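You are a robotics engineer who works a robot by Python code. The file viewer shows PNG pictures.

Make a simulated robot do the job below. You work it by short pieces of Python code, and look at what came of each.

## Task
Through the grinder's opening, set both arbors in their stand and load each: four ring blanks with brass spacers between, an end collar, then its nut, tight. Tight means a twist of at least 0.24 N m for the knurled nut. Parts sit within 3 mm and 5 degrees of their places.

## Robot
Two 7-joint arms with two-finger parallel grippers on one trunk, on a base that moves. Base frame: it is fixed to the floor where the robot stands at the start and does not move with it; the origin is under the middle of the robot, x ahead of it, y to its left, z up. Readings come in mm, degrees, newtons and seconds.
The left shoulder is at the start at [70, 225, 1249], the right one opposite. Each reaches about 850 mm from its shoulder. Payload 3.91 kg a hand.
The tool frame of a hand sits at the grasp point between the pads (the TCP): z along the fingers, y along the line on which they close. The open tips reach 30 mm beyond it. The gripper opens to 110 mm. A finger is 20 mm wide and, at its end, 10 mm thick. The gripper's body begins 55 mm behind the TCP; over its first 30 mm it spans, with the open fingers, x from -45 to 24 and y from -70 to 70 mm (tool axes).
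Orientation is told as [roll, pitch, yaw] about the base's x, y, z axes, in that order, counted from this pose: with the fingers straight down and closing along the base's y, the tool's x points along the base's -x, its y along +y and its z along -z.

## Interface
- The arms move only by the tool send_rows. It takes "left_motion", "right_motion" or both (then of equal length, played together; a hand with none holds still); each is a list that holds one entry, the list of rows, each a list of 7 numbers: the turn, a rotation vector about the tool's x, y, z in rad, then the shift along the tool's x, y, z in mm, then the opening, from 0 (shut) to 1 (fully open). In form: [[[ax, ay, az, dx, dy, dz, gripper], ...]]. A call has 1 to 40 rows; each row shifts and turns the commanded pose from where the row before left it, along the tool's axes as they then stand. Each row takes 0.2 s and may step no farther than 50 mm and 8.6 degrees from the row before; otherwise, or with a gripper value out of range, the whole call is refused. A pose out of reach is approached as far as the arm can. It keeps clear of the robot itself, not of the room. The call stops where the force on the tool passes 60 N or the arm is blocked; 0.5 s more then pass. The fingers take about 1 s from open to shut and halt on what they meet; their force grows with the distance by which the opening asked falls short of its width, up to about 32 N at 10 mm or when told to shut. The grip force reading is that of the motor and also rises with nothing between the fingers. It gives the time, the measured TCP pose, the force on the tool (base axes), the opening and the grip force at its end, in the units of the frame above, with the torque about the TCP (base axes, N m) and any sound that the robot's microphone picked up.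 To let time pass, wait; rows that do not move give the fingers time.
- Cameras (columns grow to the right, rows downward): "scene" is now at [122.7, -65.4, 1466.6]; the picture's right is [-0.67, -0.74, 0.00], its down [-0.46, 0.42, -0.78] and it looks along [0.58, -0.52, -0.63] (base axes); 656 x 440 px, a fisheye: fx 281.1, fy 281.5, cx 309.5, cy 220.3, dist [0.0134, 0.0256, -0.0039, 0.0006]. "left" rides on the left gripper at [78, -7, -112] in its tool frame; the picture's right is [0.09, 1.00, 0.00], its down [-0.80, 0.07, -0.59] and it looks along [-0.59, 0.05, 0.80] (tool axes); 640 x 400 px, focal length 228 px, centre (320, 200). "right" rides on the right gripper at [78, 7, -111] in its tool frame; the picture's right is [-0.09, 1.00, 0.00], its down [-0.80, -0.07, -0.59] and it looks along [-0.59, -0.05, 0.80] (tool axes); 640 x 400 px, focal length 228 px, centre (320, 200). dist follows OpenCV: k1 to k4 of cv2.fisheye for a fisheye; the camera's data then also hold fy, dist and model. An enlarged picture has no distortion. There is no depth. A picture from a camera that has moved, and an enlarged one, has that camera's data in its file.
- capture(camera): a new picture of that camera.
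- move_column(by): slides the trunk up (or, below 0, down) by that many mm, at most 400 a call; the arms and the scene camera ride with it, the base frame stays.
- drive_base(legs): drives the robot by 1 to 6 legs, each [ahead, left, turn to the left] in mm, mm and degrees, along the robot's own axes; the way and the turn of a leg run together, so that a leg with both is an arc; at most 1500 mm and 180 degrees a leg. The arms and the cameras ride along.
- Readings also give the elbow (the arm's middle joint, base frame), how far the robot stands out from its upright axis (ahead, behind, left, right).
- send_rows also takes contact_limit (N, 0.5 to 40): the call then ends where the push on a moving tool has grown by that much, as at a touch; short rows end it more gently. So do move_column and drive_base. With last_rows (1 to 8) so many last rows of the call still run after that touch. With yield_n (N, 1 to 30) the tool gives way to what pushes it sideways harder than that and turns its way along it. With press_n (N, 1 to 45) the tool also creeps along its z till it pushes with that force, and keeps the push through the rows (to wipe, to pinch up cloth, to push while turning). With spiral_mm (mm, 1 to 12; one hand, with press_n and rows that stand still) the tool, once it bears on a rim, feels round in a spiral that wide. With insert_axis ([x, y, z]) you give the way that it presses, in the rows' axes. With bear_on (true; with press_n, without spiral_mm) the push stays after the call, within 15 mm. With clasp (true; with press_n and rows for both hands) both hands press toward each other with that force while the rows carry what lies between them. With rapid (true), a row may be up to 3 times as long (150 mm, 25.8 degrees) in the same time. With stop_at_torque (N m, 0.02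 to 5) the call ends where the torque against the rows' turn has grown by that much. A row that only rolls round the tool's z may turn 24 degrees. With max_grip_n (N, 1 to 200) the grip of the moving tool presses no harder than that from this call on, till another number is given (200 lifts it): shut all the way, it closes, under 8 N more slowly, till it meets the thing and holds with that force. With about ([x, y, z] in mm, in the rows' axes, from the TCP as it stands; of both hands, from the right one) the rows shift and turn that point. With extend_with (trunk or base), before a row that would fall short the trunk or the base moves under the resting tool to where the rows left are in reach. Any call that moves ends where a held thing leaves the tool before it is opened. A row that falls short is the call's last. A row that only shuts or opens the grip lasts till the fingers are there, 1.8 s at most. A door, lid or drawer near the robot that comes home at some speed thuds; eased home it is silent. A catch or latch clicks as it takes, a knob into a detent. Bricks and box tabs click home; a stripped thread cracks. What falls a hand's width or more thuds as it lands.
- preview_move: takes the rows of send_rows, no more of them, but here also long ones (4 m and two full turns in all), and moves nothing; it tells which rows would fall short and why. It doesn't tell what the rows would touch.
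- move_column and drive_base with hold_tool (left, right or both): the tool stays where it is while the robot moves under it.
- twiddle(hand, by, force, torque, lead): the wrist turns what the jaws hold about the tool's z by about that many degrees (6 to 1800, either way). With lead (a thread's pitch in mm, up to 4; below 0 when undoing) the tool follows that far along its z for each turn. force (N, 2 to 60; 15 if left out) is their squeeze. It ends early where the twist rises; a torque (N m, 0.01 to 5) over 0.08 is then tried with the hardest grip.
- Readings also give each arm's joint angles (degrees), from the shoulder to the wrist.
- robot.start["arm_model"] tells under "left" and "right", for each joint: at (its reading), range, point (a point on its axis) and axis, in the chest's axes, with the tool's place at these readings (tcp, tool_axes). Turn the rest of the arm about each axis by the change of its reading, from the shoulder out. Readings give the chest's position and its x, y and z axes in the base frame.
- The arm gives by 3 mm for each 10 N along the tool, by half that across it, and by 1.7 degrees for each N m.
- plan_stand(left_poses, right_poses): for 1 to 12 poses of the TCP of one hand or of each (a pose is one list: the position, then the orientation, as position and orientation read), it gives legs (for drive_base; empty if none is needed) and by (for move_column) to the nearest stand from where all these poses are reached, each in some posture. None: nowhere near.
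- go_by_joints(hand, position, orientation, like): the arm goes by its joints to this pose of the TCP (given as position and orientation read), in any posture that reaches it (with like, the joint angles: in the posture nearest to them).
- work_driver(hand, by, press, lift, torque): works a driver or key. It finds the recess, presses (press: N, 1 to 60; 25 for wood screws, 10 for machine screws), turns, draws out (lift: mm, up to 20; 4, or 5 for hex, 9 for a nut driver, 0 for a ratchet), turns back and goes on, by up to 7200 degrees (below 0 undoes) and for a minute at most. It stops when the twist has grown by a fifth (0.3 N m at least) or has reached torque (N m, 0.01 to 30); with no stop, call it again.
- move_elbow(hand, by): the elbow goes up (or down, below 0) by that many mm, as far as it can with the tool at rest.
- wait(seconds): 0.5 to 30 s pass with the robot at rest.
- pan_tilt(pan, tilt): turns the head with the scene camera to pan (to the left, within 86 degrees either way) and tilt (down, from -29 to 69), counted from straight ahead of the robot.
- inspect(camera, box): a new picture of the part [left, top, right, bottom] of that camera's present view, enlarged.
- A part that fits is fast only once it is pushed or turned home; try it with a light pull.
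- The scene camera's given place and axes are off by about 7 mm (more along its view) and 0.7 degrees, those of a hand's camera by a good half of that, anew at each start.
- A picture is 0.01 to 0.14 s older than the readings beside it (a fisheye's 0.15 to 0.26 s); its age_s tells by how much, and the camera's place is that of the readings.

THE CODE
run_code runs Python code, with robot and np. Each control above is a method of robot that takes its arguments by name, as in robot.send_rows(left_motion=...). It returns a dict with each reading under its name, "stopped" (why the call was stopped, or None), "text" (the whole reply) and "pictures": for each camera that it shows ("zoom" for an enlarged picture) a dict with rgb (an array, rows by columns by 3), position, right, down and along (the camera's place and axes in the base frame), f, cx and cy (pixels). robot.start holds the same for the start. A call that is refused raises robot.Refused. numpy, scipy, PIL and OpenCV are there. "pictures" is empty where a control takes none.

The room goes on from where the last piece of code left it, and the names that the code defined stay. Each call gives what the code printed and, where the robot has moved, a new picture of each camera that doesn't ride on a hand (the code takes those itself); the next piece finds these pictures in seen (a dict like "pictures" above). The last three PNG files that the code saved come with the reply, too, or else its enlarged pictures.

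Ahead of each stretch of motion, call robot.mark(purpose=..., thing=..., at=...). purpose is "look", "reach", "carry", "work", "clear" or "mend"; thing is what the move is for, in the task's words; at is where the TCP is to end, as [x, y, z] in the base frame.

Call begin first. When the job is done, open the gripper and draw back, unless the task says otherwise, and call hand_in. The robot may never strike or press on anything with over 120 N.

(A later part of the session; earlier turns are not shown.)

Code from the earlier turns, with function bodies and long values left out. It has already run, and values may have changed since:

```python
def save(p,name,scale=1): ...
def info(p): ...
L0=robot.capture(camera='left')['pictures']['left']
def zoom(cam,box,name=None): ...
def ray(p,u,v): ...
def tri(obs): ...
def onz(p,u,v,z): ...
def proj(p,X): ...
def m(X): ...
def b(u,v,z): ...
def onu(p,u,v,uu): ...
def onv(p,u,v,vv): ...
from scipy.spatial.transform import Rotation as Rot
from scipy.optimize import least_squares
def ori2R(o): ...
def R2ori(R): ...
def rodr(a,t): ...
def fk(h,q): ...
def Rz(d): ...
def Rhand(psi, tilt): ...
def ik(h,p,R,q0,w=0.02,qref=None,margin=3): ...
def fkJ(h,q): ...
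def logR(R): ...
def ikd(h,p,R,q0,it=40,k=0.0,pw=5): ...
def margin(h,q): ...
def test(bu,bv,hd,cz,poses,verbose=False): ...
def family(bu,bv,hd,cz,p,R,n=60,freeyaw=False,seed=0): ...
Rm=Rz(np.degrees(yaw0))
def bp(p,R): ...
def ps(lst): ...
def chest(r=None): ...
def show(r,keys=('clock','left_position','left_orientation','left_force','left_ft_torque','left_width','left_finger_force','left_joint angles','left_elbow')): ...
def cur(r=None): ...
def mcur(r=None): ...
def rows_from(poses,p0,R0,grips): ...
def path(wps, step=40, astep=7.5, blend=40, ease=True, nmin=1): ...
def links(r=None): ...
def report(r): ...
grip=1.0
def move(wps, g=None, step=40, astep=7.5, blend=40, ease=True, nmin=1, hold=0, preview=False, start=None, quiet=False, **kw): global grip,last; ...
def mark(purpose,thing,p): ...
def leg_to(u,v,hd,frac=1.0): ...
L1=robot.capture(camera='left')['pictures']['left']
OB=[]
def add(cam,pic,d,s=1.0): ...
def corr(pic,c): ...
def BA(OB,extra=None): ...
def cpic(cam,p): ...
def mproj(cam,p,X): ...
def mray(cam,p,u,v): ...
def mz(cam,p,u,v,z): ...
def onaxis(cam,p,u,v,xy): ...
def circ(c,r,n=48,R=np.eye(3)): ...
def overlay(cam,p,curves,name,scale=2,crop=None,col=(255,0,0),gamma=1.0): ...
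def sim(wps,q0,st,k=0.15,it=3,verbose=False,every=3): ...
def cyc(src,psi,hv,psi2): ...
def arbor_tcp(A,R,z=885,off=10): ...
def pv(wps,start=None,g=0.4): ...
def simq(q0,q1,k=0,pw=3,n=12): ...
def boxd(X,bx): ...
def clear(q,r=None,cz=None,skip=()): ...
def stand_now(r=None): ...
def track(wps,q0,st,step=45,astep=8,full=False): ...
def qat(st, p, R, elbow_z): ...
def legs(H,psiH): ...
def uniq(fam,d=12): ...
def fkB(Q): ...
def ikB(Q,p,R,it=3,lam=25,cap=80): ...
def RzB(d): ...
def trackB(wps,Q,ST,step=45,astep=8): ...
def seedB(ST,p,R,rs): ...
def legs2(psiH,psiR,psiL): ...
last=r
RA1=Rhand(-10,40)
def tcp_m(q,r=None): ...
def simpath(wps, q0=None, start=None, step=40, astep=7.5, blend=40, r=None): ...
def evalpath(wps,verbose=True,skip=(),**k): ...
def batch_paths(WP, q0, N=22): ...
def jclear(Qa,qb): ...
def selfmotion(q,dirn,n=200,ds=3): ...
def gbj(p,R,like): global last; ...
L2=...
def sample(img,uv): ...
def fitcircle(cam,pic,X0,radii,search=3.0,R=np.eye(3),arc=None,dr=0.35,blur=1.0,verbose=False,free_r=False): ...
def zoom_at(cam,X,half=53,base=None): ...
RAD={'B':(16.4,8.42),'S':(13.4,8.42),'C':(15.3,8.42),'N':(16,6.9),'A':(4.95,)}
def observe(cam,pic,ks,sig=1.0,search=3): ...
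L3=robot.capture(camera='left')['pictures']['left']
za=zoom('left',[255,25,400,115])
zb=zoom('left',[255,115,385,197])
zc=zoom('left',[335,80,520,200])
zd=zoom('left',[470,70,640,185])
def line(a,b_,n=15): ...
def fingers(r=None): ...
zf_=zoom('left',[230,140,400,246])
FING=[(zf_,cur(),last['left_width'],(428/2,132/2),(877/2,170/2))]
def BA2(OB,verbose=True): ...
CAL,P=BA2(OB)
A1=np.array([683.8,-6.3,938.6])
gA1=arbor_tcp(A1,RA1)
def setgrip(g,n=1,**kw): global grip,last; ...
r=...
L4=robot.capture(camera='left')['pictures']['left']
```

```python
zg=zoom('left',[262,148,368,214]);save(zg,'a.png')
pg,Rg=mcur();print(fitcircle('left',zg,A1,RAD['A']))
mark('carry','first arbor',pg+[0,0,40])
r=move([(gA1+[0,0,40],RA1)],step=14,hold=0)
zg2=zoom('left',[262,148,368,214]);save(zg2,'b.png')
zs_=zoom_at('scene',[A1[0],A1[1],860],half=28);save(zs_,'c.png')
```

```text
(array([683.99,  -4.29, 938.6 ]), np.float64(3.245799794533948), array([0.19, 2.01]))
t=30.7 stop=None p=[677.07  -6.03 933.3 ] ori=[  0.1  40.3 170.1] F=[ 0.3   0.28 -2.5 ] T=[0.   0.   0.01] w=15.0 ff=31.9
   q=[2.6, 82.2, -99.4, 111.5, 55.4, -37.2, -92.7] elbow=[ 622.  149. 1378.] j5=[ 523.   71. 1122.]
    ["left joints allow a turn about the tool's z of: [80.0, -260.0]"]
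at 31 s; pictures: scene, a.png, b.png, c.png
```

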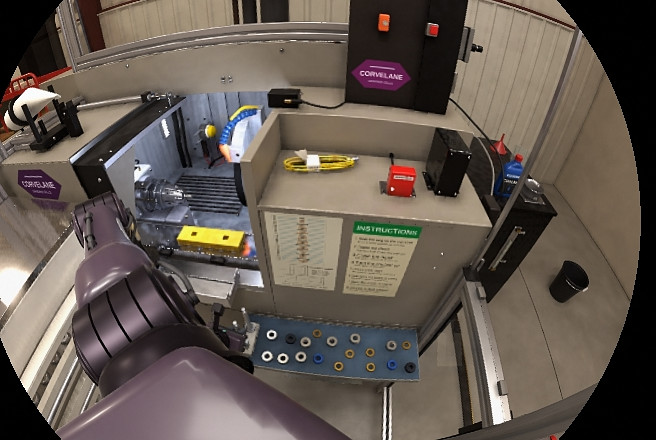

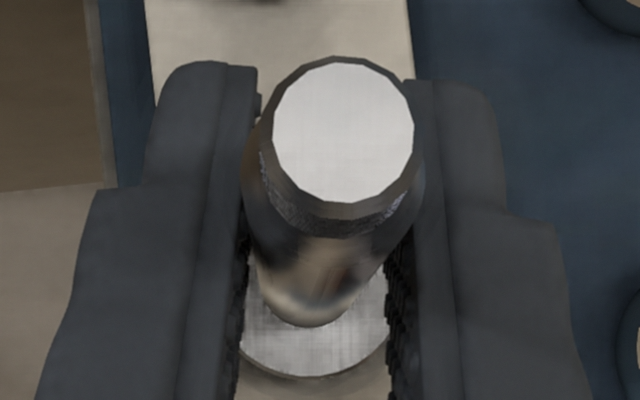

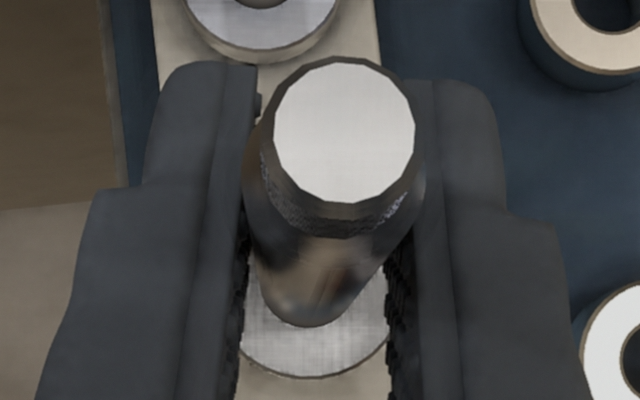

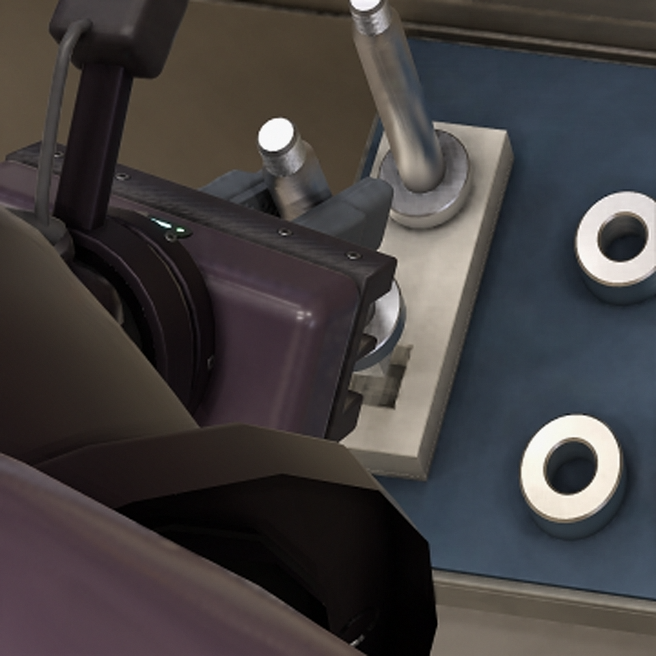

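```python
def tool_of(X,r=None): p,R=mcur(r);return R.T@(np.array(X)-p)
# in-hand axis from the picture taken at the grasp
top=fitcircle('left',zg,A1,RAD['A'])[0]
fl=fitcircle('left',zg,[A1[0],A1[1],817],(15.3,),arc=np.arange(130,215,3),verbose=True)[0]
print(top,fl,Rg.T@(top-pg),Rg.T@(fl-pg))
hL=P['hL'];hR=P['hR']
end=np.array([hL[0]-6.3-35,hL[1]+1.1,1150])
for w in ([((685,110,1040),RA1),((690,170,1140),RA1),((780,200,1150),RA1),(end,RA1)],
          [((685,110,1040),Rhand(-25,40)),((690,150,1140),Rhand(-25,40)),((780,200,1150),Rhand(-15,40)),(end,RA1)],
          [((685,130,1020),Rhand(-20,40)),((690,180,1140),Rhand(-20,40)),((780,200,1150),Rhand(-15,40)),(end,RA1)]):
    _,_,Qs=evalpath(w);move(w,preview=True)
    evalpath([(end+[35,0,0],RA1),(end+[35,0,-65],RA1)],q0=Qs[-1])
```

```text
[0.69 1.76] 2.49
[683.99  -4.29 938.6 ] [684.49  -4.54 817.  ] [ 34.19  -2.17 -31.63] [-43.4   -1.69  62.  ]
14 rows; margin 19 j 2 err 0.0 clear (22, 'tray', 'hand') end [ -9. 121. -81.  86.  34.   9. -45.] elbow [ 626.  115. 1571.]
14 rows: every row is in reach
4 rows; margin 28 j 2 err 0.0 clear (32, 'hatch', 'hand') end [-12. 107. -71.  73.  27.  10. -48.] elbow [ 638.  135. 1505.]
14 rows; margin 20 j 2 err 0.0 clear (17, 'tray', 'hand') end [ -7. 120. -82.  86.  33.   9. -46.] elbow [ 622.  118. 1572.]
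14 rows: every row is in reach
4 rows; margin 28 j 2 err 0.0 clear (32, 'hatch', 'hand') end [-10. 107. -72.  73.  27.  10. -49.] elbow [ 635.  138. 1505.]
14 rows; margin 18 j 5 err 0.0 clear (18, 'tray', 'hand') end [ -9. 121. -81.  86.  35.   8. -45.] elbow [ 627.  114. 1571.]
14 rows: every row is in reach
4 rows; margin 28 j 2 err 0.0 clear (32, 'hatch', 'hand') end [-12. 107. -71.  73.  28.  10. -48.] elbow [ 638.  135. 1505.]
at 31 s; pictures: scene
```

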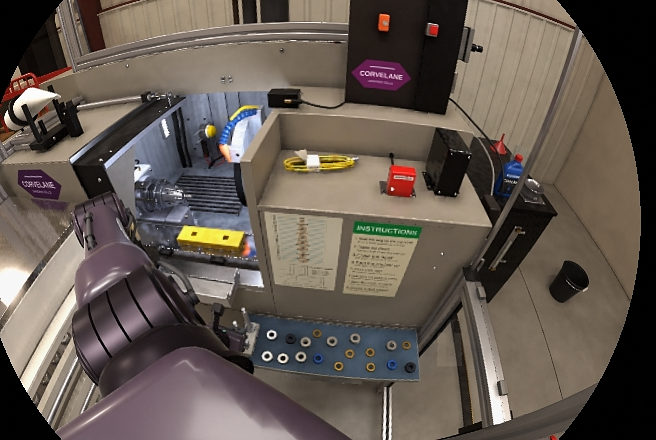

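```python
rr=robot.capture(camera='left');print(rr['text'],[k for k in rr])
def mount(pic,p,R):
    Rc=np.array([pic['right'],pic['down'],pic['along']]).T
    return R.T@(np.array(pic['position'])-p),R.T@Rc
np.set_printoptions(precision=3)
M0=mount(L0,*cur(robot.start));print(M0)
for n,pic,pr in [('L3',zf_,FING[0][1]),('zg',zg,(Rm@pg,Rm@Rg)),('zg2',zg2,cur()),('now',rr['pictures']['left'],cur())]:
    a,B_=mount(pic,*pr);print(n,a,np.degrees(logR(B_@M0[1].T)))
print(info(zg2),info(rr['pictures']['left']))
np.set_printoptions(precision=2)
```

```text
taken ['stopped', 'text', 'taken', 'pictures']
(array([  78.9  ,   -7.507, -110.713]), array([[ 0.088, -0.801, -0.593],
       [ 0.996,  0.072,  0.052],
       [ 0.001, -0.595,  0.804]]))
L3 [  79.012   -4.212 -111.53 ] [-0.189  0.026  0.142]
zg [  78.7     -6.034 -112.625] [-0.108 -0.081  0.056]
zg2 [  79.158   -6.748 -110.284] [-0.102 -0.004  0.054]
now [  79.158   -6.748 -110.284] [-0.102 -0.004  0.054]
{'position': [583.4, -324.3, 1068.6], 'right': [-0.5793, -0.8131, 0.0584], 'down': [-0.815, 0.576, -0.0641], 'along': [0.0185, -0.0847, -0.9963], 'f': 1375.0, 'cx': 350.2, 'cy': 314.7, 'age_s': 0.031} {'position': [583.4, -324.3, 1068.6], 'right': [-0.5793, -0.8131, 0.0584], 'down': [-0.815, 0.576, -0.0641], 'along': [0.0185, -0.0847, -0.9963], 'f': 227.7, 'cx': 320.0, 'cy': 200.0, 'age_s': 0.031}
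at 31 s; pictures: none, as the robot has not moved
```

```python
MP=np.array([78.5,-7,-111.5]);u_,_,vt=np.linalg.svd(M0[1]);MR=u_@vt
def repose(pic,p,R):
    q=dict(pic);q['orig']=(pic['position'],pic['right'],pic['down'],pic['along']);q['position']=p+R@MP;q['right'],q['down'],q['along']=(R@MR).T;return q
def mo(p,ori): return Rm@np.array(p),Rm@ori2R(ori)
views=[(L0,cur(robot.start)),(L1,mo([687.8,-395.62,1255.8],[0.2,-0.1,-83.4])),(L2,mo([654.65,-70.9,1029.2],[-0.2,7.2,-135.1])),(L3,FING[0][1])]
for pic,pr in views: a,B_=mount(pic,*pr);print(a,np.degrees(logR(B_@M0[1].T)))
cache={}
def conv(pic):
    if id(pic) not in cache:
        pr=min(views,key=lambda v:np.linalg.norm(np.array(v[0]['position'])-pic['position']))[1];cache[id(pic)]=repose(pic,*pr)
    return cache[id(pic)]
OB2=[(c,conv(p) if c=='left' else p,k,uv,s) for c,p,k,uv,s in OB]
FING0=FING;FING=[(conv(zf_),)+FING0[0][1:]]
CAL2,P2=BA2(OB2);print({k:P2[k] for k in('A1top','A2top','B1','S1','S6','hL','hR')})
```

```text
[  78.9    -7.51 -110.71] [0. 0. 0.]
[  78.09   -5.8  -110.76] [-0.02 -0.06 -0.17]
[  77.49   -6.2  -111.75] [-0.08 -0.16  0.1 ]
[  79.01   -4.21 -111.53] [-0.19  0.03  0.14]
rms 0.6182577839257722 fing [-0.14  1.   -0.23]
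{'scene': array([ 2.83, -0.41, -3.76, -0.6 ,  0.09,  0.06]), 'left': array([ 3.3 , -0.56, -2.04,  0.15, -0.02, -0.02]), 'right': array([-0.55, -4.84,  3.88,  0.08,  0.04, -0.2 ])}
[ 135.    4. 1466.] [-0.03  0.   -0.01  0.   -0.02 -0.01]
[ 136.    4. 1468.] [-0.16 -0.19  0.18  0.01 -0.01 -0.02]
[ 139.    3. 1467.] [ 0.01  0.06 -0.1  -0.01  0.02 -0.03]
[ 351. -212. 1466.] [ 0.02 -0.08 -0.16 -0.07 -0.06  0.02]
[ 423. -292. 1341.] [-0.02 -0.1   0.06  0.01  0.   -0.02]
[ 450. -239. 1460.] [0.2  0.21 0.08 0.05 0.07 0.04]
[ 389.  160. 1368.] [ 0.06 -0.01 -0.01  0.05 -0.05 -0.06]
[ 671. -318. 1367.] [ 0.13 -0.03 -0.36  0.06  0.11 -0.04]
[ 635.    9. 1082.] [ 0.16 -0.11  0.48 -0.01 -0.04  0.03]
[ 695.  -21. 1150.] [-0.12  0.24 -0.12 -0.11  0.01  0.09]
{'A1top': array([684.97,  -6.24, 935.81]), 'A2top': array([749.12,  -5.67, 935.9 ]), 'B1': array([666.81, -78.22, 797.92]), 'S1': array([ 774.48, -221.44,  787.85]), 'S6': array([ 757.62, -521.41,  787.85]), 'hL': array([ 958.75,  226.92, 1004.62]), 'hR': array([ 959.36,  106.68, 1004.86])}
at 31 s; pictures: none, as the robot has not moved
```

```python
OB=OB2;CAL,P=CAL2,P2;hL=P['hL'];hR=P['hR']
def lcap(): return repose(robot.capture(camera='left')['pictures']['left'],*cur())
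def lzoom(box,name=None):
    z=repose(robot.inspect(camera='left',box=[int(round(x)) for x in box])['pictures']['zoom'],*cur())
    if name:save(z,name)
    return z
def lzoom_at(X,half=54,name=None):
    base=repose(dict(L0),*cur());u,v=mproj('left',base,X)[0];hv=half*400/640
    u=np.clip(u,half,640-half);v=np.clip(v,hv,400-hv);return lzoom([u-half,v-hv,u+half,v+hv],name)
zgc=repose(zg,Rm@pg,Rm@Rg);zg2c=repose(zg2,*cur())
top=fitcircle('left',zgc,P['A1top'],RAD['A'])[0]
fl=fitcircle('left',zgc,P['A1top']-[0,0,122],(15.3,),arc=np.arange(130,215,3),verbose=True)[0]
print(top,fl,Rg.T@(top-pg),Rg.T@(fl-pg))
topT=Rg.T@(top-pg);flT=Rg.T@(fl-pg)
end=np.array([hL[0]-7-38,hL[1]+1.1,1150])
mark('carry','first arbor',end)
r=move([((683,110,1040),RA1),((686,165,1140),RA1),((780,200,1150),RA1),(end,RA1)])
L5=lcap();save(L5,'a.png',1.5)
```

```text
[ 1.09 -0.37] 2.49
[685.69  -6.42 935.81] [686.06  -6.61 813.81] [ 33.97  -0.36 -28.19] [-43.98   0.09  65.66]
t=34.0 stop=None p=[ 915.01  228.75 1148.1 ] ori=[  0.   39.8 169.9] F=[ 0.15 -0.26 -2.9 ] T=[0.02 0.01 0.01] w=15.0 ff=31.8
   q=[-9.3, 120.2, -81.7, 85.2, 35.7, 8.6, -44.7] elbow=[ 629.  115. 1569.] j5=[ 740.  254. 1345.]
    ["left joints allow a turn about the tool's z of: [150.0, -310.0]"]
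at 34 s; pictures: scene, a.png
```

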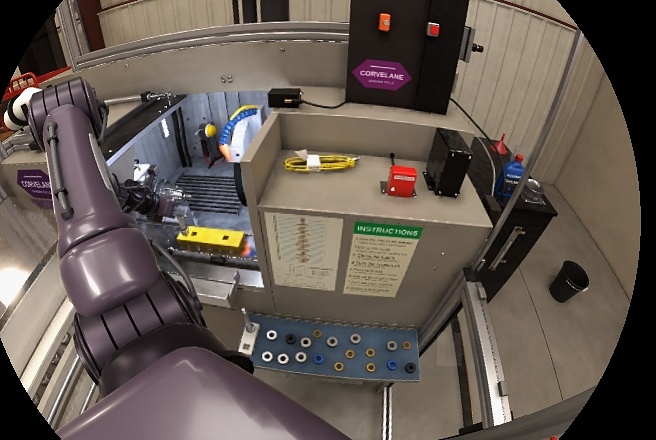

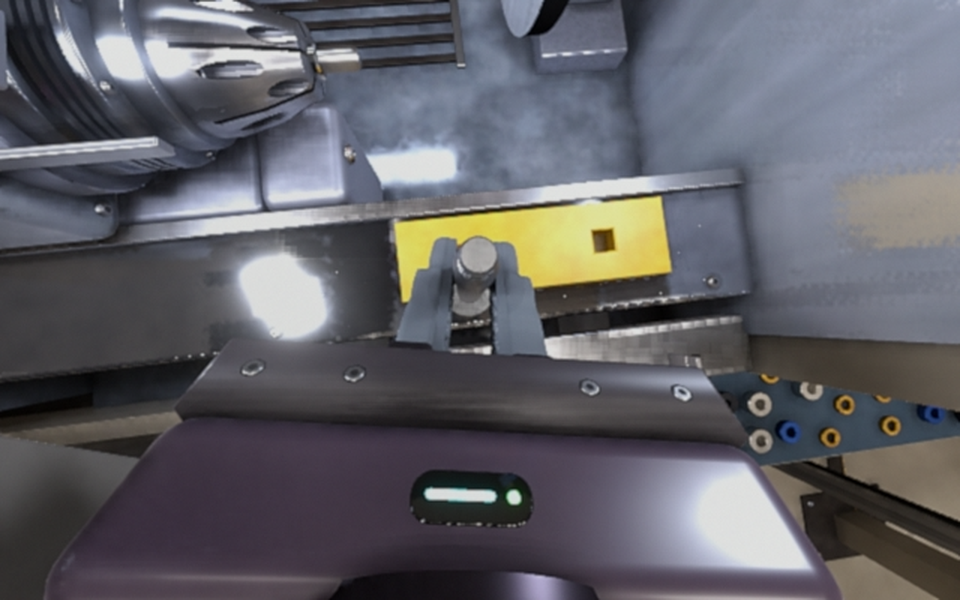

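```python
zh=lzoom([250,110,460,241],'a.png');zh2=lzoom([350,122,458,190],'b.png')
zs1=zoom('scene',[165,200,235,262],'c.png')
```

```text
at 34 s; pictures: a.png, b.png, c.png
```

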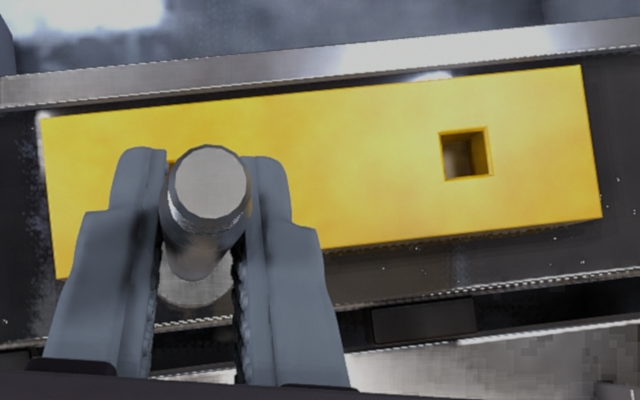

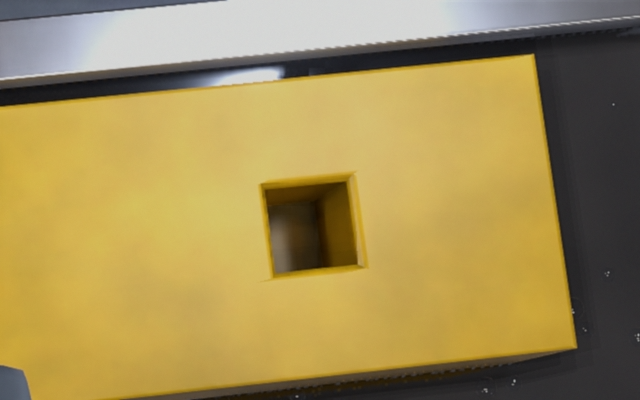

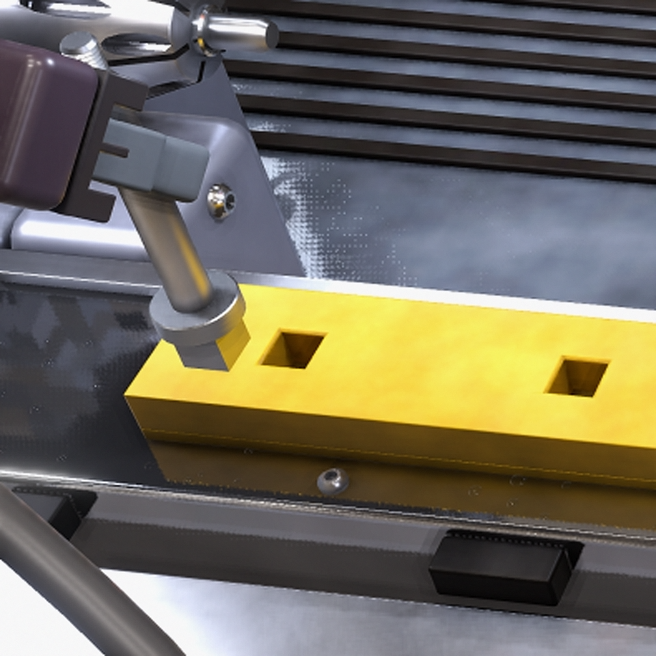

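```python
add('left',zh,{'st_bl':(40,118.5),'st_br':(582,64.5),'st_fr':(602.5,217.5),'st_fl':(57,279.5)},1.0)
add('left',zh2,{'hR':(313,226.5),'st_br':(534.5,54),'st_fr':(577,348)},1.5)
add('scene',zs1,{'hL':(292.5,348.5),'hR':(577,376),'st_fl':(124,394),'screwM':(332,481)},1.5)
CAL,P=BA2(OB);print({k:P[k] for k in('A1top','A2top','B1','hL','hR','st_bl','st_br','st_fl','st_fr')})
hL=P['hL'];hR=P['hR']
zgc=repose(zg,Rm@pg,Rm@Rg)
top=fitcircle('left',zgc,P['A1top'],RAD['A'])[0]
fl=fitcircle('left',zgc,P['A1top']-[0,0,122],(15.3,),arc=np.arange(130,215,3),verbose=True)[0]
topT=Rg.T@(top-pg);flT=Rg.T@(fl-pg);print(topT,flT)
p,R=mcur();T_=p+R@topT;F_=p+R@flT;ax=(T_-F_)/np.linalg.norm(T_-F_);print(T_,F_,ax)
sq=lambda c,h_:np.vstack([line(c+np.array(a)*h_,c+np.array(b_)*h_,5) for a,b_ in [((-1,-1,0),(1,-1,0)),((1,-1,0),(1,1,0)),((1,1,0),(-1,1,0)),((-1,1,0),(-1,-1,0))]])
overlay('scene',zs1,[circ(T_,5,16),circ(F_,15.5,30),circ(F_-ax*8,15.5,30),sq(F_-ax*26,8),sq(hL,10),sq(hR,10)],'a.png',3,crop=(40,10,400,420))
overlay('left',zh,[circ(T_,5,16),circ(F_,15.5,30),sq(hL,10),sq(hR,10),sq(hR-[0,0,1.5],8.3)],'b.png',2)
```

```text
rms 0.6285708897000619 fing [-0.15  1.   -0.22]
{'scene': array([ 2.44, -0.45, -3.36, -0.62,  0.14,  0.07]), 'left': array([ 3.35, -0.56, -2.02,  0.15, -0.04, -0.02]), 'right': array([-0.55, -4.94,  4.01,  0.09,  0.03, -0.18])}
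[ 135.    4. 1466.] [-0.02 -0.   -0.01  0.   -0.02 -0.  ]
[ 136.    4. 1468.] [-0.25 -0.23  0.25  0.02 -0.   -0.  ]
[ 139.    3. 1467.] [ 0.01  0.05 -0.1  -0.01  0.01 -0.03]
[ 351. -212. 1466.] [ 0.06 -0.08 -0.28 -0.07 -0.08 -0.01]
[ 387. -244. 1652.] [-0.01  0.01  0.08 -0.01  0.02  0.02]
[ 423. -292. 1341.] [-0.02 -0.1   0.06  0.01  0.   -0.02]
[ 450. -239. 1460.] [0.24 0.24 0.04 0.04 0.07 0.03]
[ 389.  160. 1368.] [ 0.02 -0.06  0.01  0.05 -0.05 -0.04]
[ 671. -318. 1367.] [ 0.12 -0.04 -0.33  0.06  0.11 -0.04]
[ 635.    9. 1082.] [ 0.25 -0.1   0.53 -0.02 -0.02  0.05]
[ 695.  -21. 1150.] [-0.05  0.29 -0.01 -0.12  0.01  0.1 ]
[ 905.  238. 1284.] [-0.17  0.01 -0.18  0.01 -0.03 -0.04]
{'A1top': array([684.93,  -6.41, 935.72]), 'A2top': array([749.09,  -5.86, 935.78]), 'B1': array([666.72, -78.36, 797.91]), 'hL': array([ 958.63,  226.23, 1004.53]), 'hR': array([ 959.67,  106.39, 1004.44]), 'st_bl': array([ 990.67,  280.99, 1005.27]), 'st_br': array([ 993.3 ,   51.54, 1004.75]), 'st_fl': array([ 924.72,  280.05, 1005.81]), 'st_fr': array([ 927.37,   51.11, 1004.56])}
[ 1.12 -0.17] 2.49
[ 33.92  -0.34 -28.11] [-44.05   0.06  65.73]
[ 923.01  227.67 1191.41] [ 923.1   227.25 1069.41] [-0.  0.  1.]
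at 34 s; pictures: a.png, b.png
```

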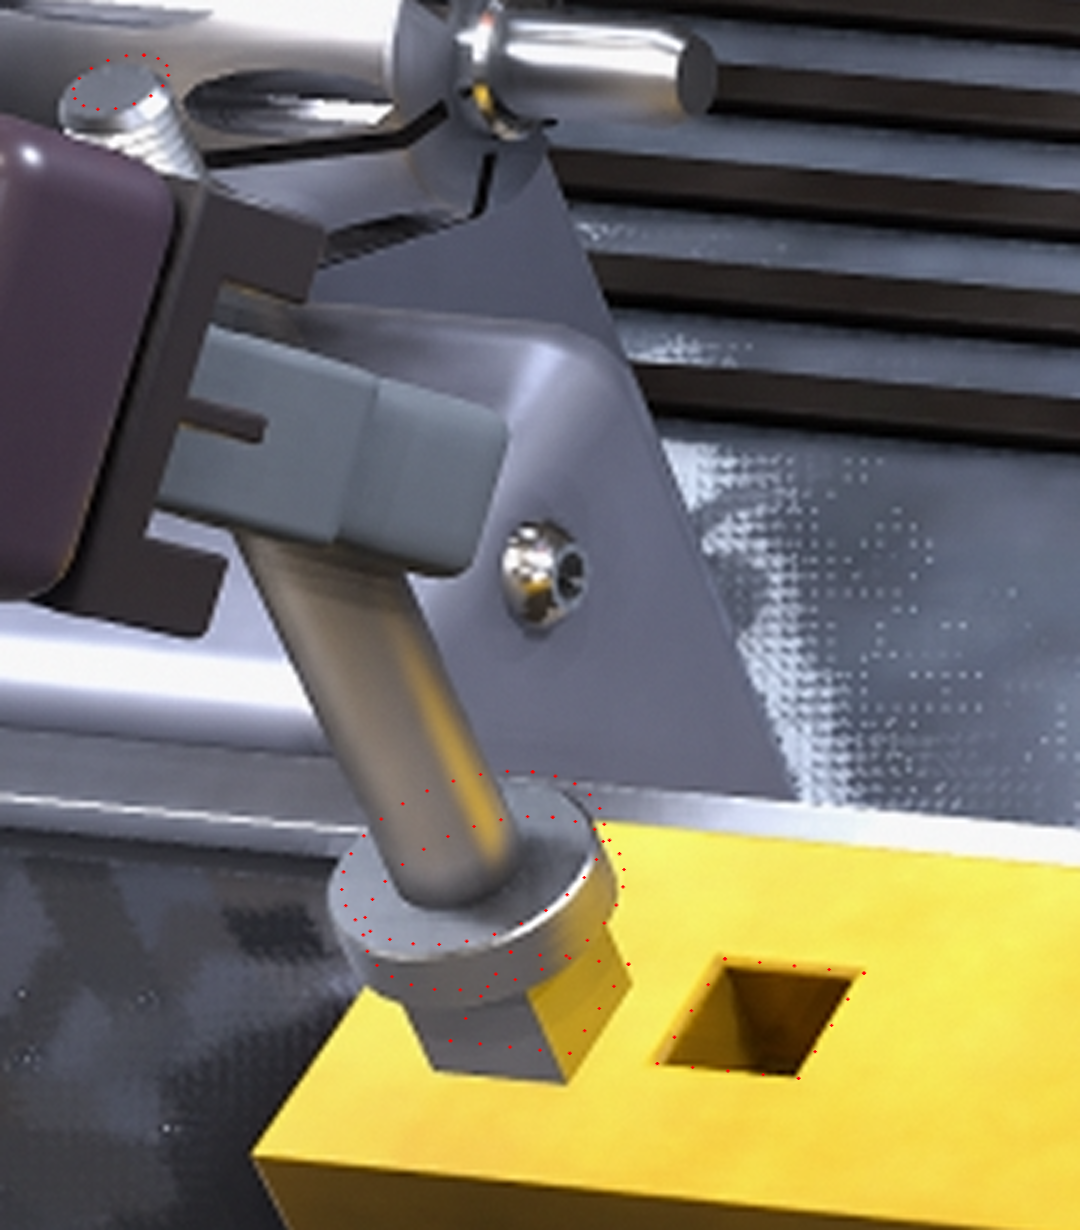

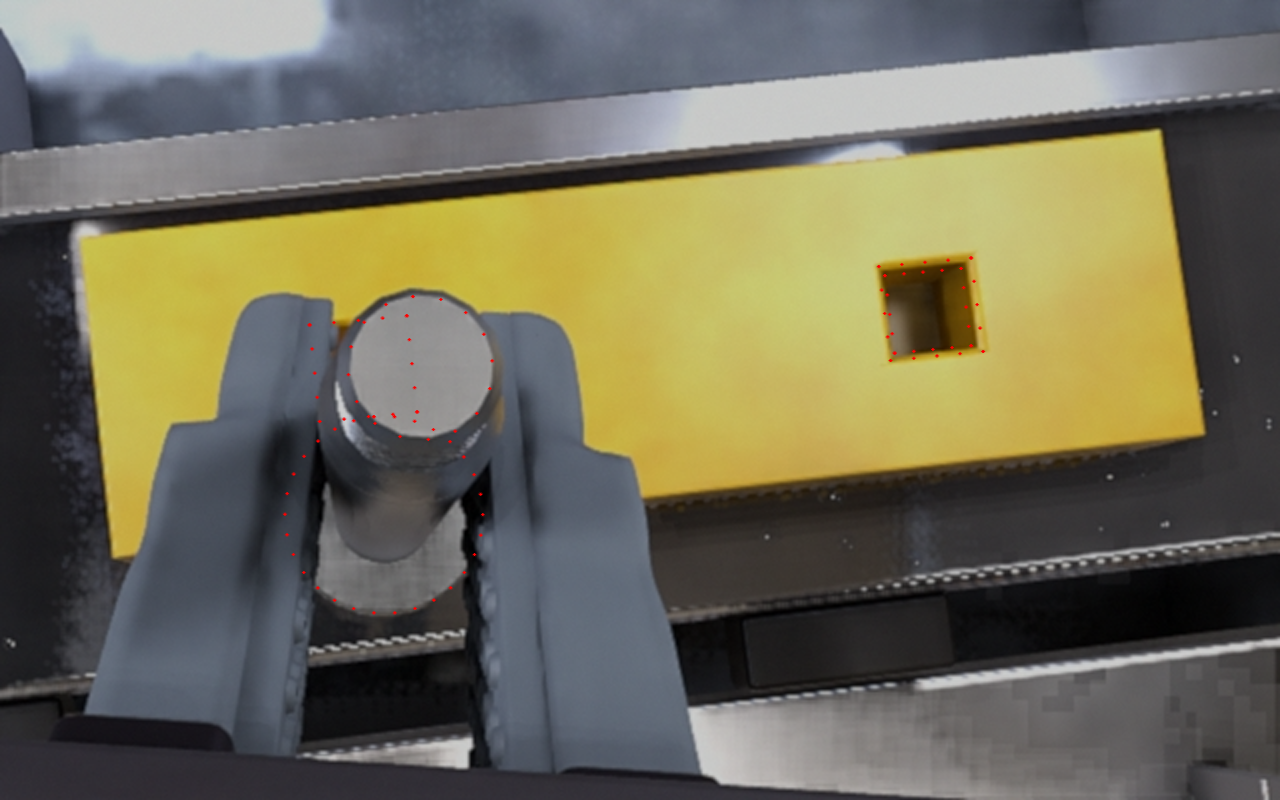

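```python
HL=np.array([958.8,226.2,1004.5])
tg=HL+[0,0,34]-RA1@flT;print(tg)
mark('carry','first arbor',tg)
r=move([(tg+[-3,0,14],RA1),(tg,RA1)],step=18,blend=12,hold=1)
p,R=mcur();T_=p+R@topT;F_=p+R@flT;ax=(T_-F_)/np.linalg.norm(T_-F_);print(T_,F_,ax)
zs2=zoom('scene',[165,200,235,262])
overlay('scene',zs2,[circ(F_,15.5,30),sq(F_-ax*28,8),sq(HL,10)],'a.png',5,crop=(180,180,380,400))
zh=lzoom([250,130,460,261]);overlay('left',zh,[circ(T_,5,16),circ(F_,15.5,30),sq(hR,10)]+[line(P[a],P[c_],30) for a,c_ in(('st_bl','st_br'),('st_bl','st_fl'),('st_fr','st_fl'))],'b.png',2)
```

```text
[ 950.44  227.74 1117.16]
t=35.5 stop=None p=[ 949.83  227.19 1118.3 ] ori=[ -0.1  39.8 169.8] F=[ 0.5  -0.07 -3.4 ] T=[ 0.02  0.03 -0.02] w=15.0 ff=32.2
   q=[-11.0, 112.5, -74.1, 76.1, 29.6, 10.8, -45.6] elbow=[ 638.  128. 1532.] j5=[ 773.  251. 1313.]
    ["left joints allow a turn about the tool's z of: [150.0, -320.0]"]
[ 957.82  226.05 1161.61] [ 957.94  225.79 1039.61] [-0.  0.  1.]
at 35 s; pictures: scene, a.png, b.png
```

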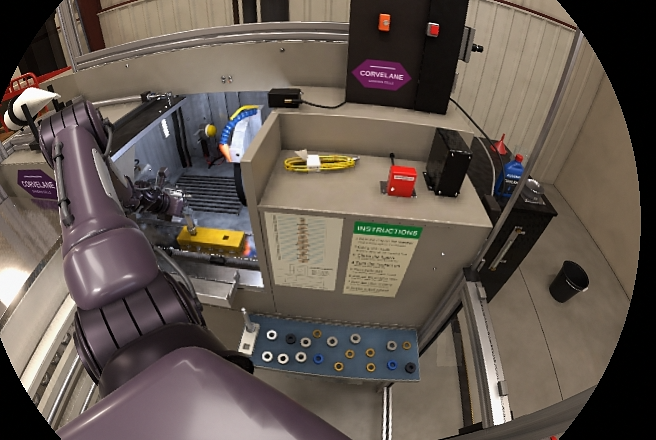

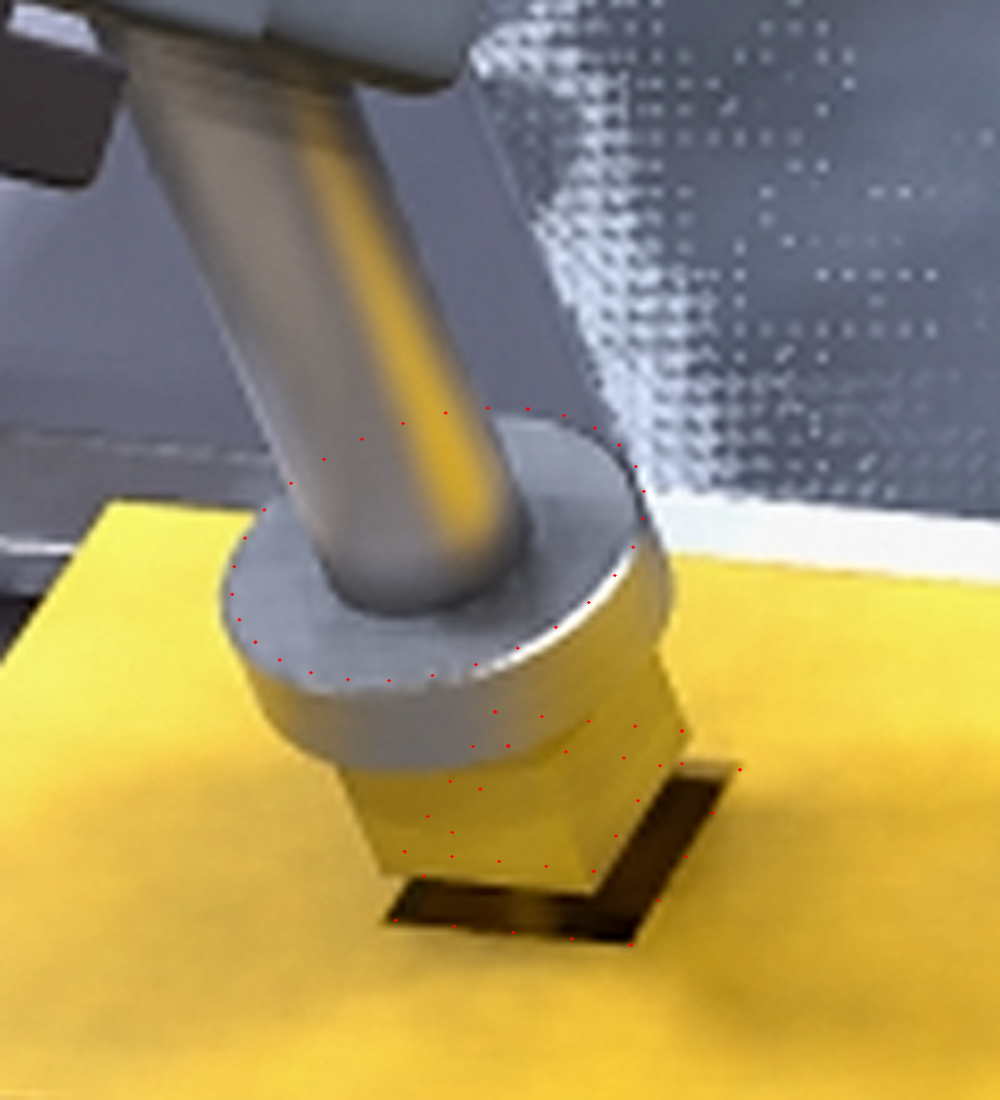

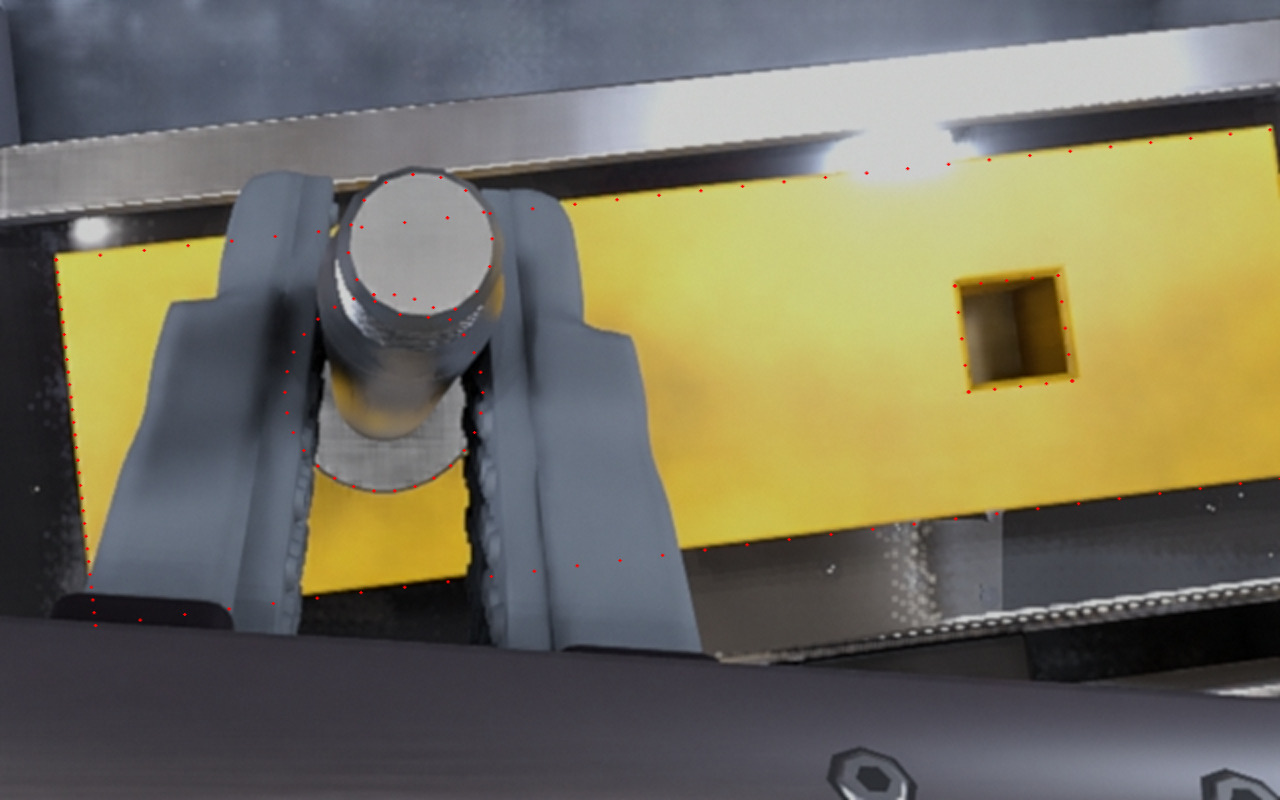

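```python
p,R=mcur();t1=p+[0.9,0.3,-3];t2=p+[0.9,0.3,-30]
mark('carry','first arbor',t2)
r=move([(t1,R),(t2,R)],step=4,blend=0,ease=False,contact_limit=8)
p,R=mcur();F_=p+R@flT;print(F_)
zs2=zoom('scene',[165,200,235,262])
overlay('scene',zs2,[circ(F_,15.5,30),sq(HL,10)],'a.png',4,crop=(160,180,400,420))
```

```text
t=37.9 stop=stopped in row 8 (left hand): the force on the tool changed by as much as was asked; the commanded pose now lies on the row's line, as far along as the tool got p=[ 952.03  227.97 1091.6 ] ori=[  0.1  39.9 170. ] F=[-0.61 -1.37  0.1 ] T=[-0.11  0.01 -0.02] w=15.0 ff=31.8
   q=[-11.4, 108.1, -72.4, 72.8, 28.5, 10.7, -47.2] elbow=[ 639.  134. 1510.] j5=[ 775.  252. 1288.]
    ["left joints allow a turn about the tool's z of: [150.0, -320.0]", "stopped in row 8 (left hand): the force on the tool changed by as much as was asked; the commanded pose now lies on the row's line, as far along as the tool got"]
[ 960.24  226.35 1012.92]
at 38 s; pictures: scene, a.png
```

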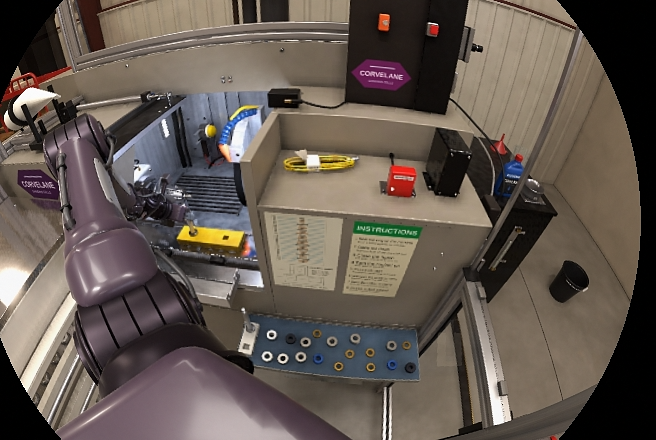

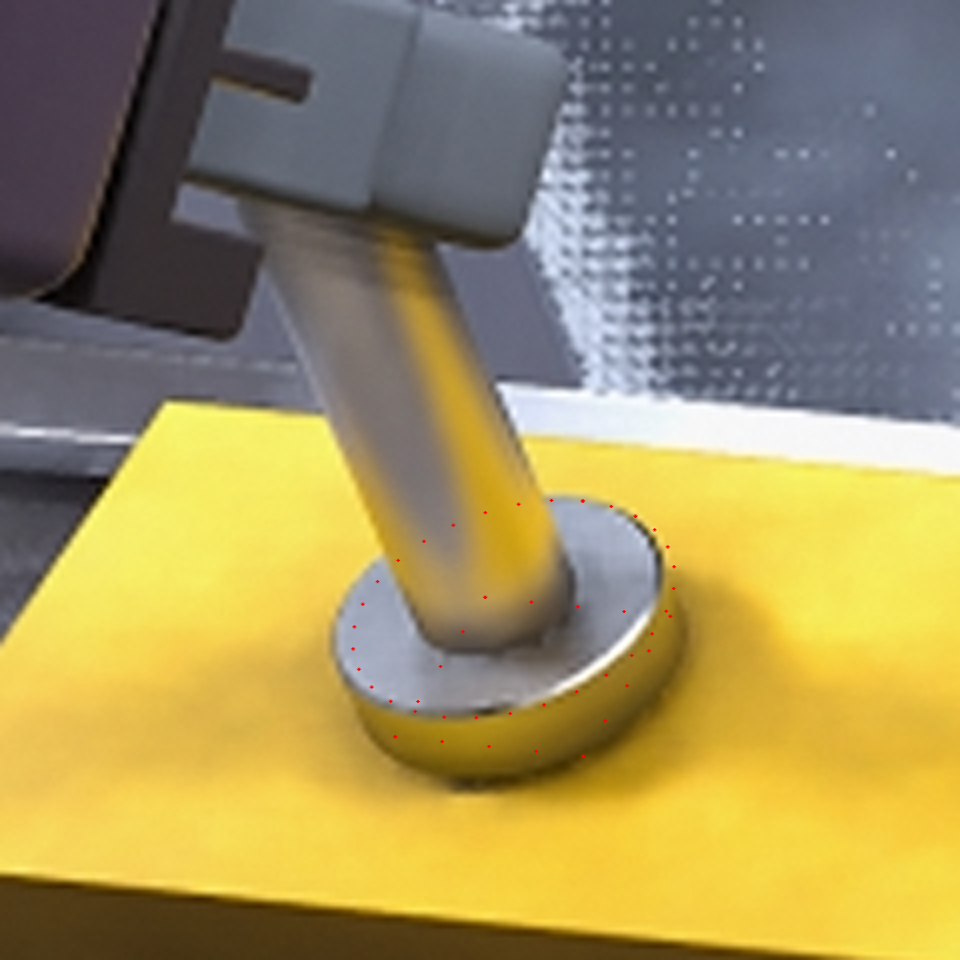

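```python
cmd=[np.array([951.5,228.0,1091.6]),RA1.copy()]
def move(wps,g=None,step=40,astep=7.5,blend=40,ease=True,nmin=1,hold=0,preview=False,quiet=False,pre=0,alpha=0.35,gs=None,**kw):
    # rows count from the commanded pose, which is tracked here
    global last,grip,cmd
    p0,R0_=cmd
    ps_=[(p0,R0_)]*pre+(path([(p0,R0_)]+[(np.array(p,float),R) for p,R in wps],step,astep,blend,ease,nmin) if wps else [])
    ps_+=[ps_[-1]]*hold
    gg=grip if g is None else g
    G=[gg]*len(ps_) if gs is None else gs(ps_)
    rows=rows_from(ps_,p0,R0_,G)
    if preview:
        print(len(rows),'rows:',robot.preview_move(left_motion=[rows[:40]])['text']);return rows
    assert len(rows)<=40,len(rows)
    r=robot.send_rows(left_motion=[rows],**kw);last=r;grip=G[-1]
    pm,Rm_=mcur(r)
    if r['stopped'] is None and not any(k in kw for k in('press_n','yield_n')):
        pe,Re=ps_[-1];d=pm-pe;dr=logR(Rm_@Re.T)
        if not quiet:print('   err',d,np.degrees(dr))
        if np.linalg.norm(d)>4: alpha=1
        cmd=[pe+alpha*d,Rot.from_rotvec(dr*alpha).as_matrix()@Re]
    elif 'contact_limit' in kw:
        pts=np.array([p0]+[x[0] for x in ps_]);best=None
        for i in range(len(ps_)):
            dd=pts[i+1]-pts[i];t=np.clip((pm-pts[i])@dd/(dd@dd+1e-9),0,1);x=pts[i]+t*dd;e=np.linalg.norm(x-pm)
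            if best is None or e<best[0]:best=(e,x,ps_[i][1])
        cmd=[best[1],best[2]]
    else: cmd=[pm,Rm_]
    if not quiet: report(r)
    return r
mark('clear','first arbor',cmd[0])
r=setgrip(0.36)
zt=lzoom([262,148,368,214])
tL,s,x=fitcircle('left',zt,[959,226.3,1134.9],RAD['A']);fL=fitcircle('left',zt,[959,226.3,1012.9],(15.3,),arc=np.arange(100,260,3))[0];print(tL,fL)
overlay('left',zt,[circ(tL,5,16),circ(fL,15.3,30)],'a.png',2)
A2=P['A2top'];RA2=Rhand(0,45);gA2=arbor_tcp(A2,RA2,z=882);pre2=gA2-RA2[:,2]*50+[-10,0,15];print(pre2,gA2)
back=[(cmd[0]-RA1[:,2]*45+[-10,0,0],RA1),((760,190,1120),RA1),((685,130,1070),RA1),((675,50,985),Rhand(-5,43)),(pre2,RA2)]
_,_,Qs=evalpath(back);evalpath([(gA2,RA2)],q0=Qs[-1])
```

```text
t=38.7 stop=None p=[ 951.92  228.37 1092.6 ] ori=[  0.2  39.9 170. ] F=[ 0.64 -0.33  0.3 ] T=[0.01 0.02 0.02] w=39.9 ff=0.0
   q=[-11.4, 107.9, -72.4, 72.7, 28.5, 10.7, -47.2] elbow=[ 639.  135. 1509.] j5=[ 775.  252. 1287.]
    ["left joints allow a turn about the tool's z of: [150.0, -320.0]"]
[ 960.38  225.6  1134.9 ] [ 960.05  225.52 1012.9 ]
[696.67  -5.86 939.43] [742.02  -5.86 889.07]
14 rows; margin 20 j 5 err 0.0 clear (20, 'tray', 'hand') end [ -0.  79. -94. 111.  61. -46. -93.] elbow [ 620.  147. 1359.]
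2 rows; margin 31 j 5 err 0.0 clear (18, 'tray', 'hand') end [  3.  74. -90.  98.  46. -44. -81.] elbow [ 622.  136. 1334.]
at 39 s; pictures: scene, a.png
```

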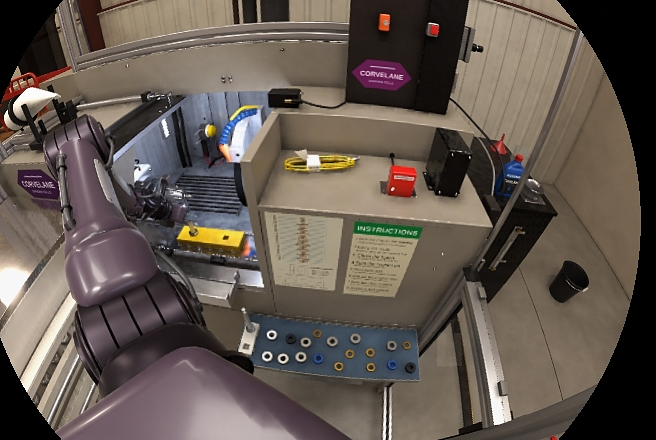

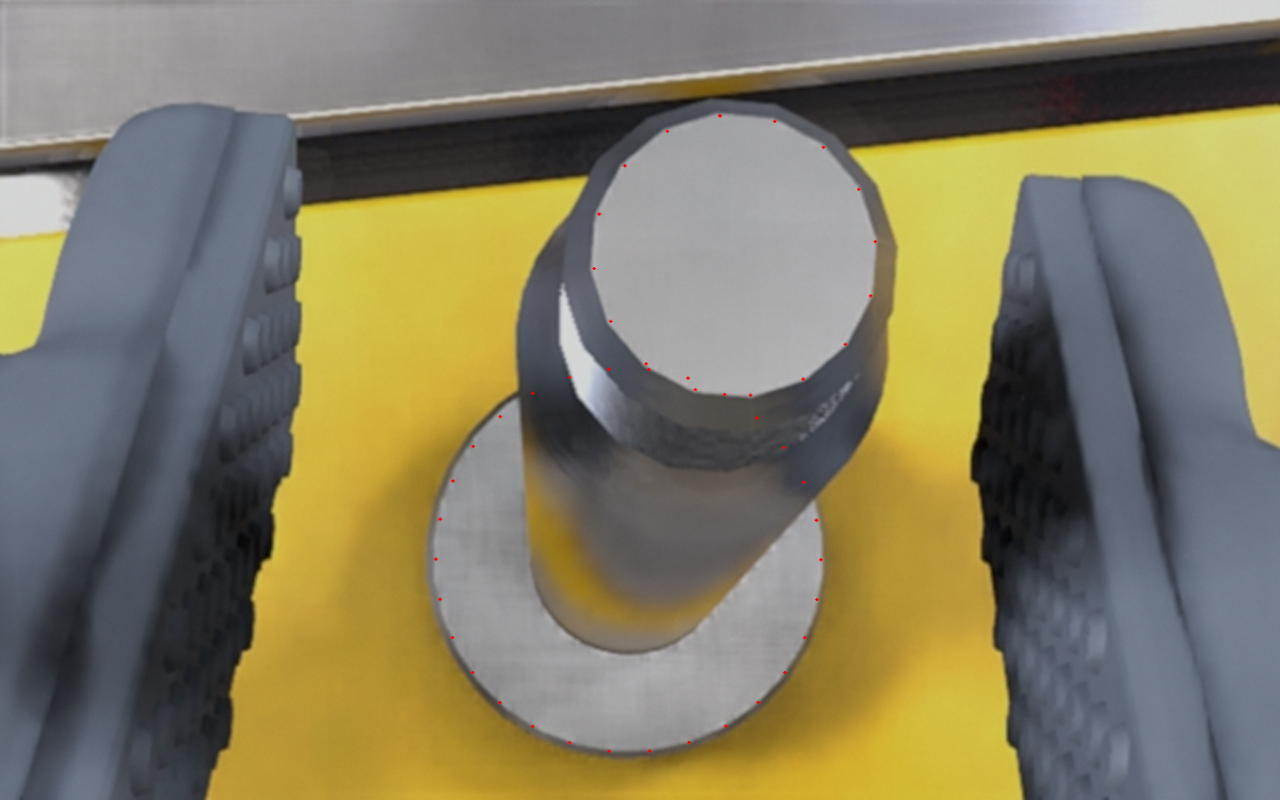

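```python
mark('reach','second arbor',pre2)
r=move(back,blend=[15,40,35,35])
z_=lzoom_at(A2);t2_,s,x=fitcircle('left',z_,A2,RAD['A']);print(t2_,x,s)
z2_=lzoom_at(A2-[0,0,122]);f2_,s,x=fitcircle('left',z2_,A2-[0,0,122],(15.3,),arc=np.arange(80,280,3));print(f2_,x,s)
L6=lcap();overlay('left',L6,[circ(t2_,5,12),circ(f2_,15.3,20)],'a.png',2)
```

```text
err [ 0.14 -1.02  0.17] [0.21 0.2  0.51]
t=42.0 stop=None p=[696.81  -6.87 939.6 ] ori=[  -0.3   44.8 -179.7] F=[-0.67 -0.03  0.3 ] T=[ 0.02 -0.01  0.01] w=39.9 ff=0.0
   q=[-0.4, 78.7, -93.4, 110.8, 60.7, -46.7, -92.1] elbow=[ 619.  147. 1361.] j5=[ 524.   50. 1110.]
    ["left joints allow a turn about the tool's z of: [80.0, -270.0]"]
[749.27  -5.99 935.78] [ 0.17 -0.13] 3.5282378271181565
[749.02  -6.05 813.78] [-0.07 -0.19] 2.3177092775183428
at 42 s; pictures: scene, a.png
```

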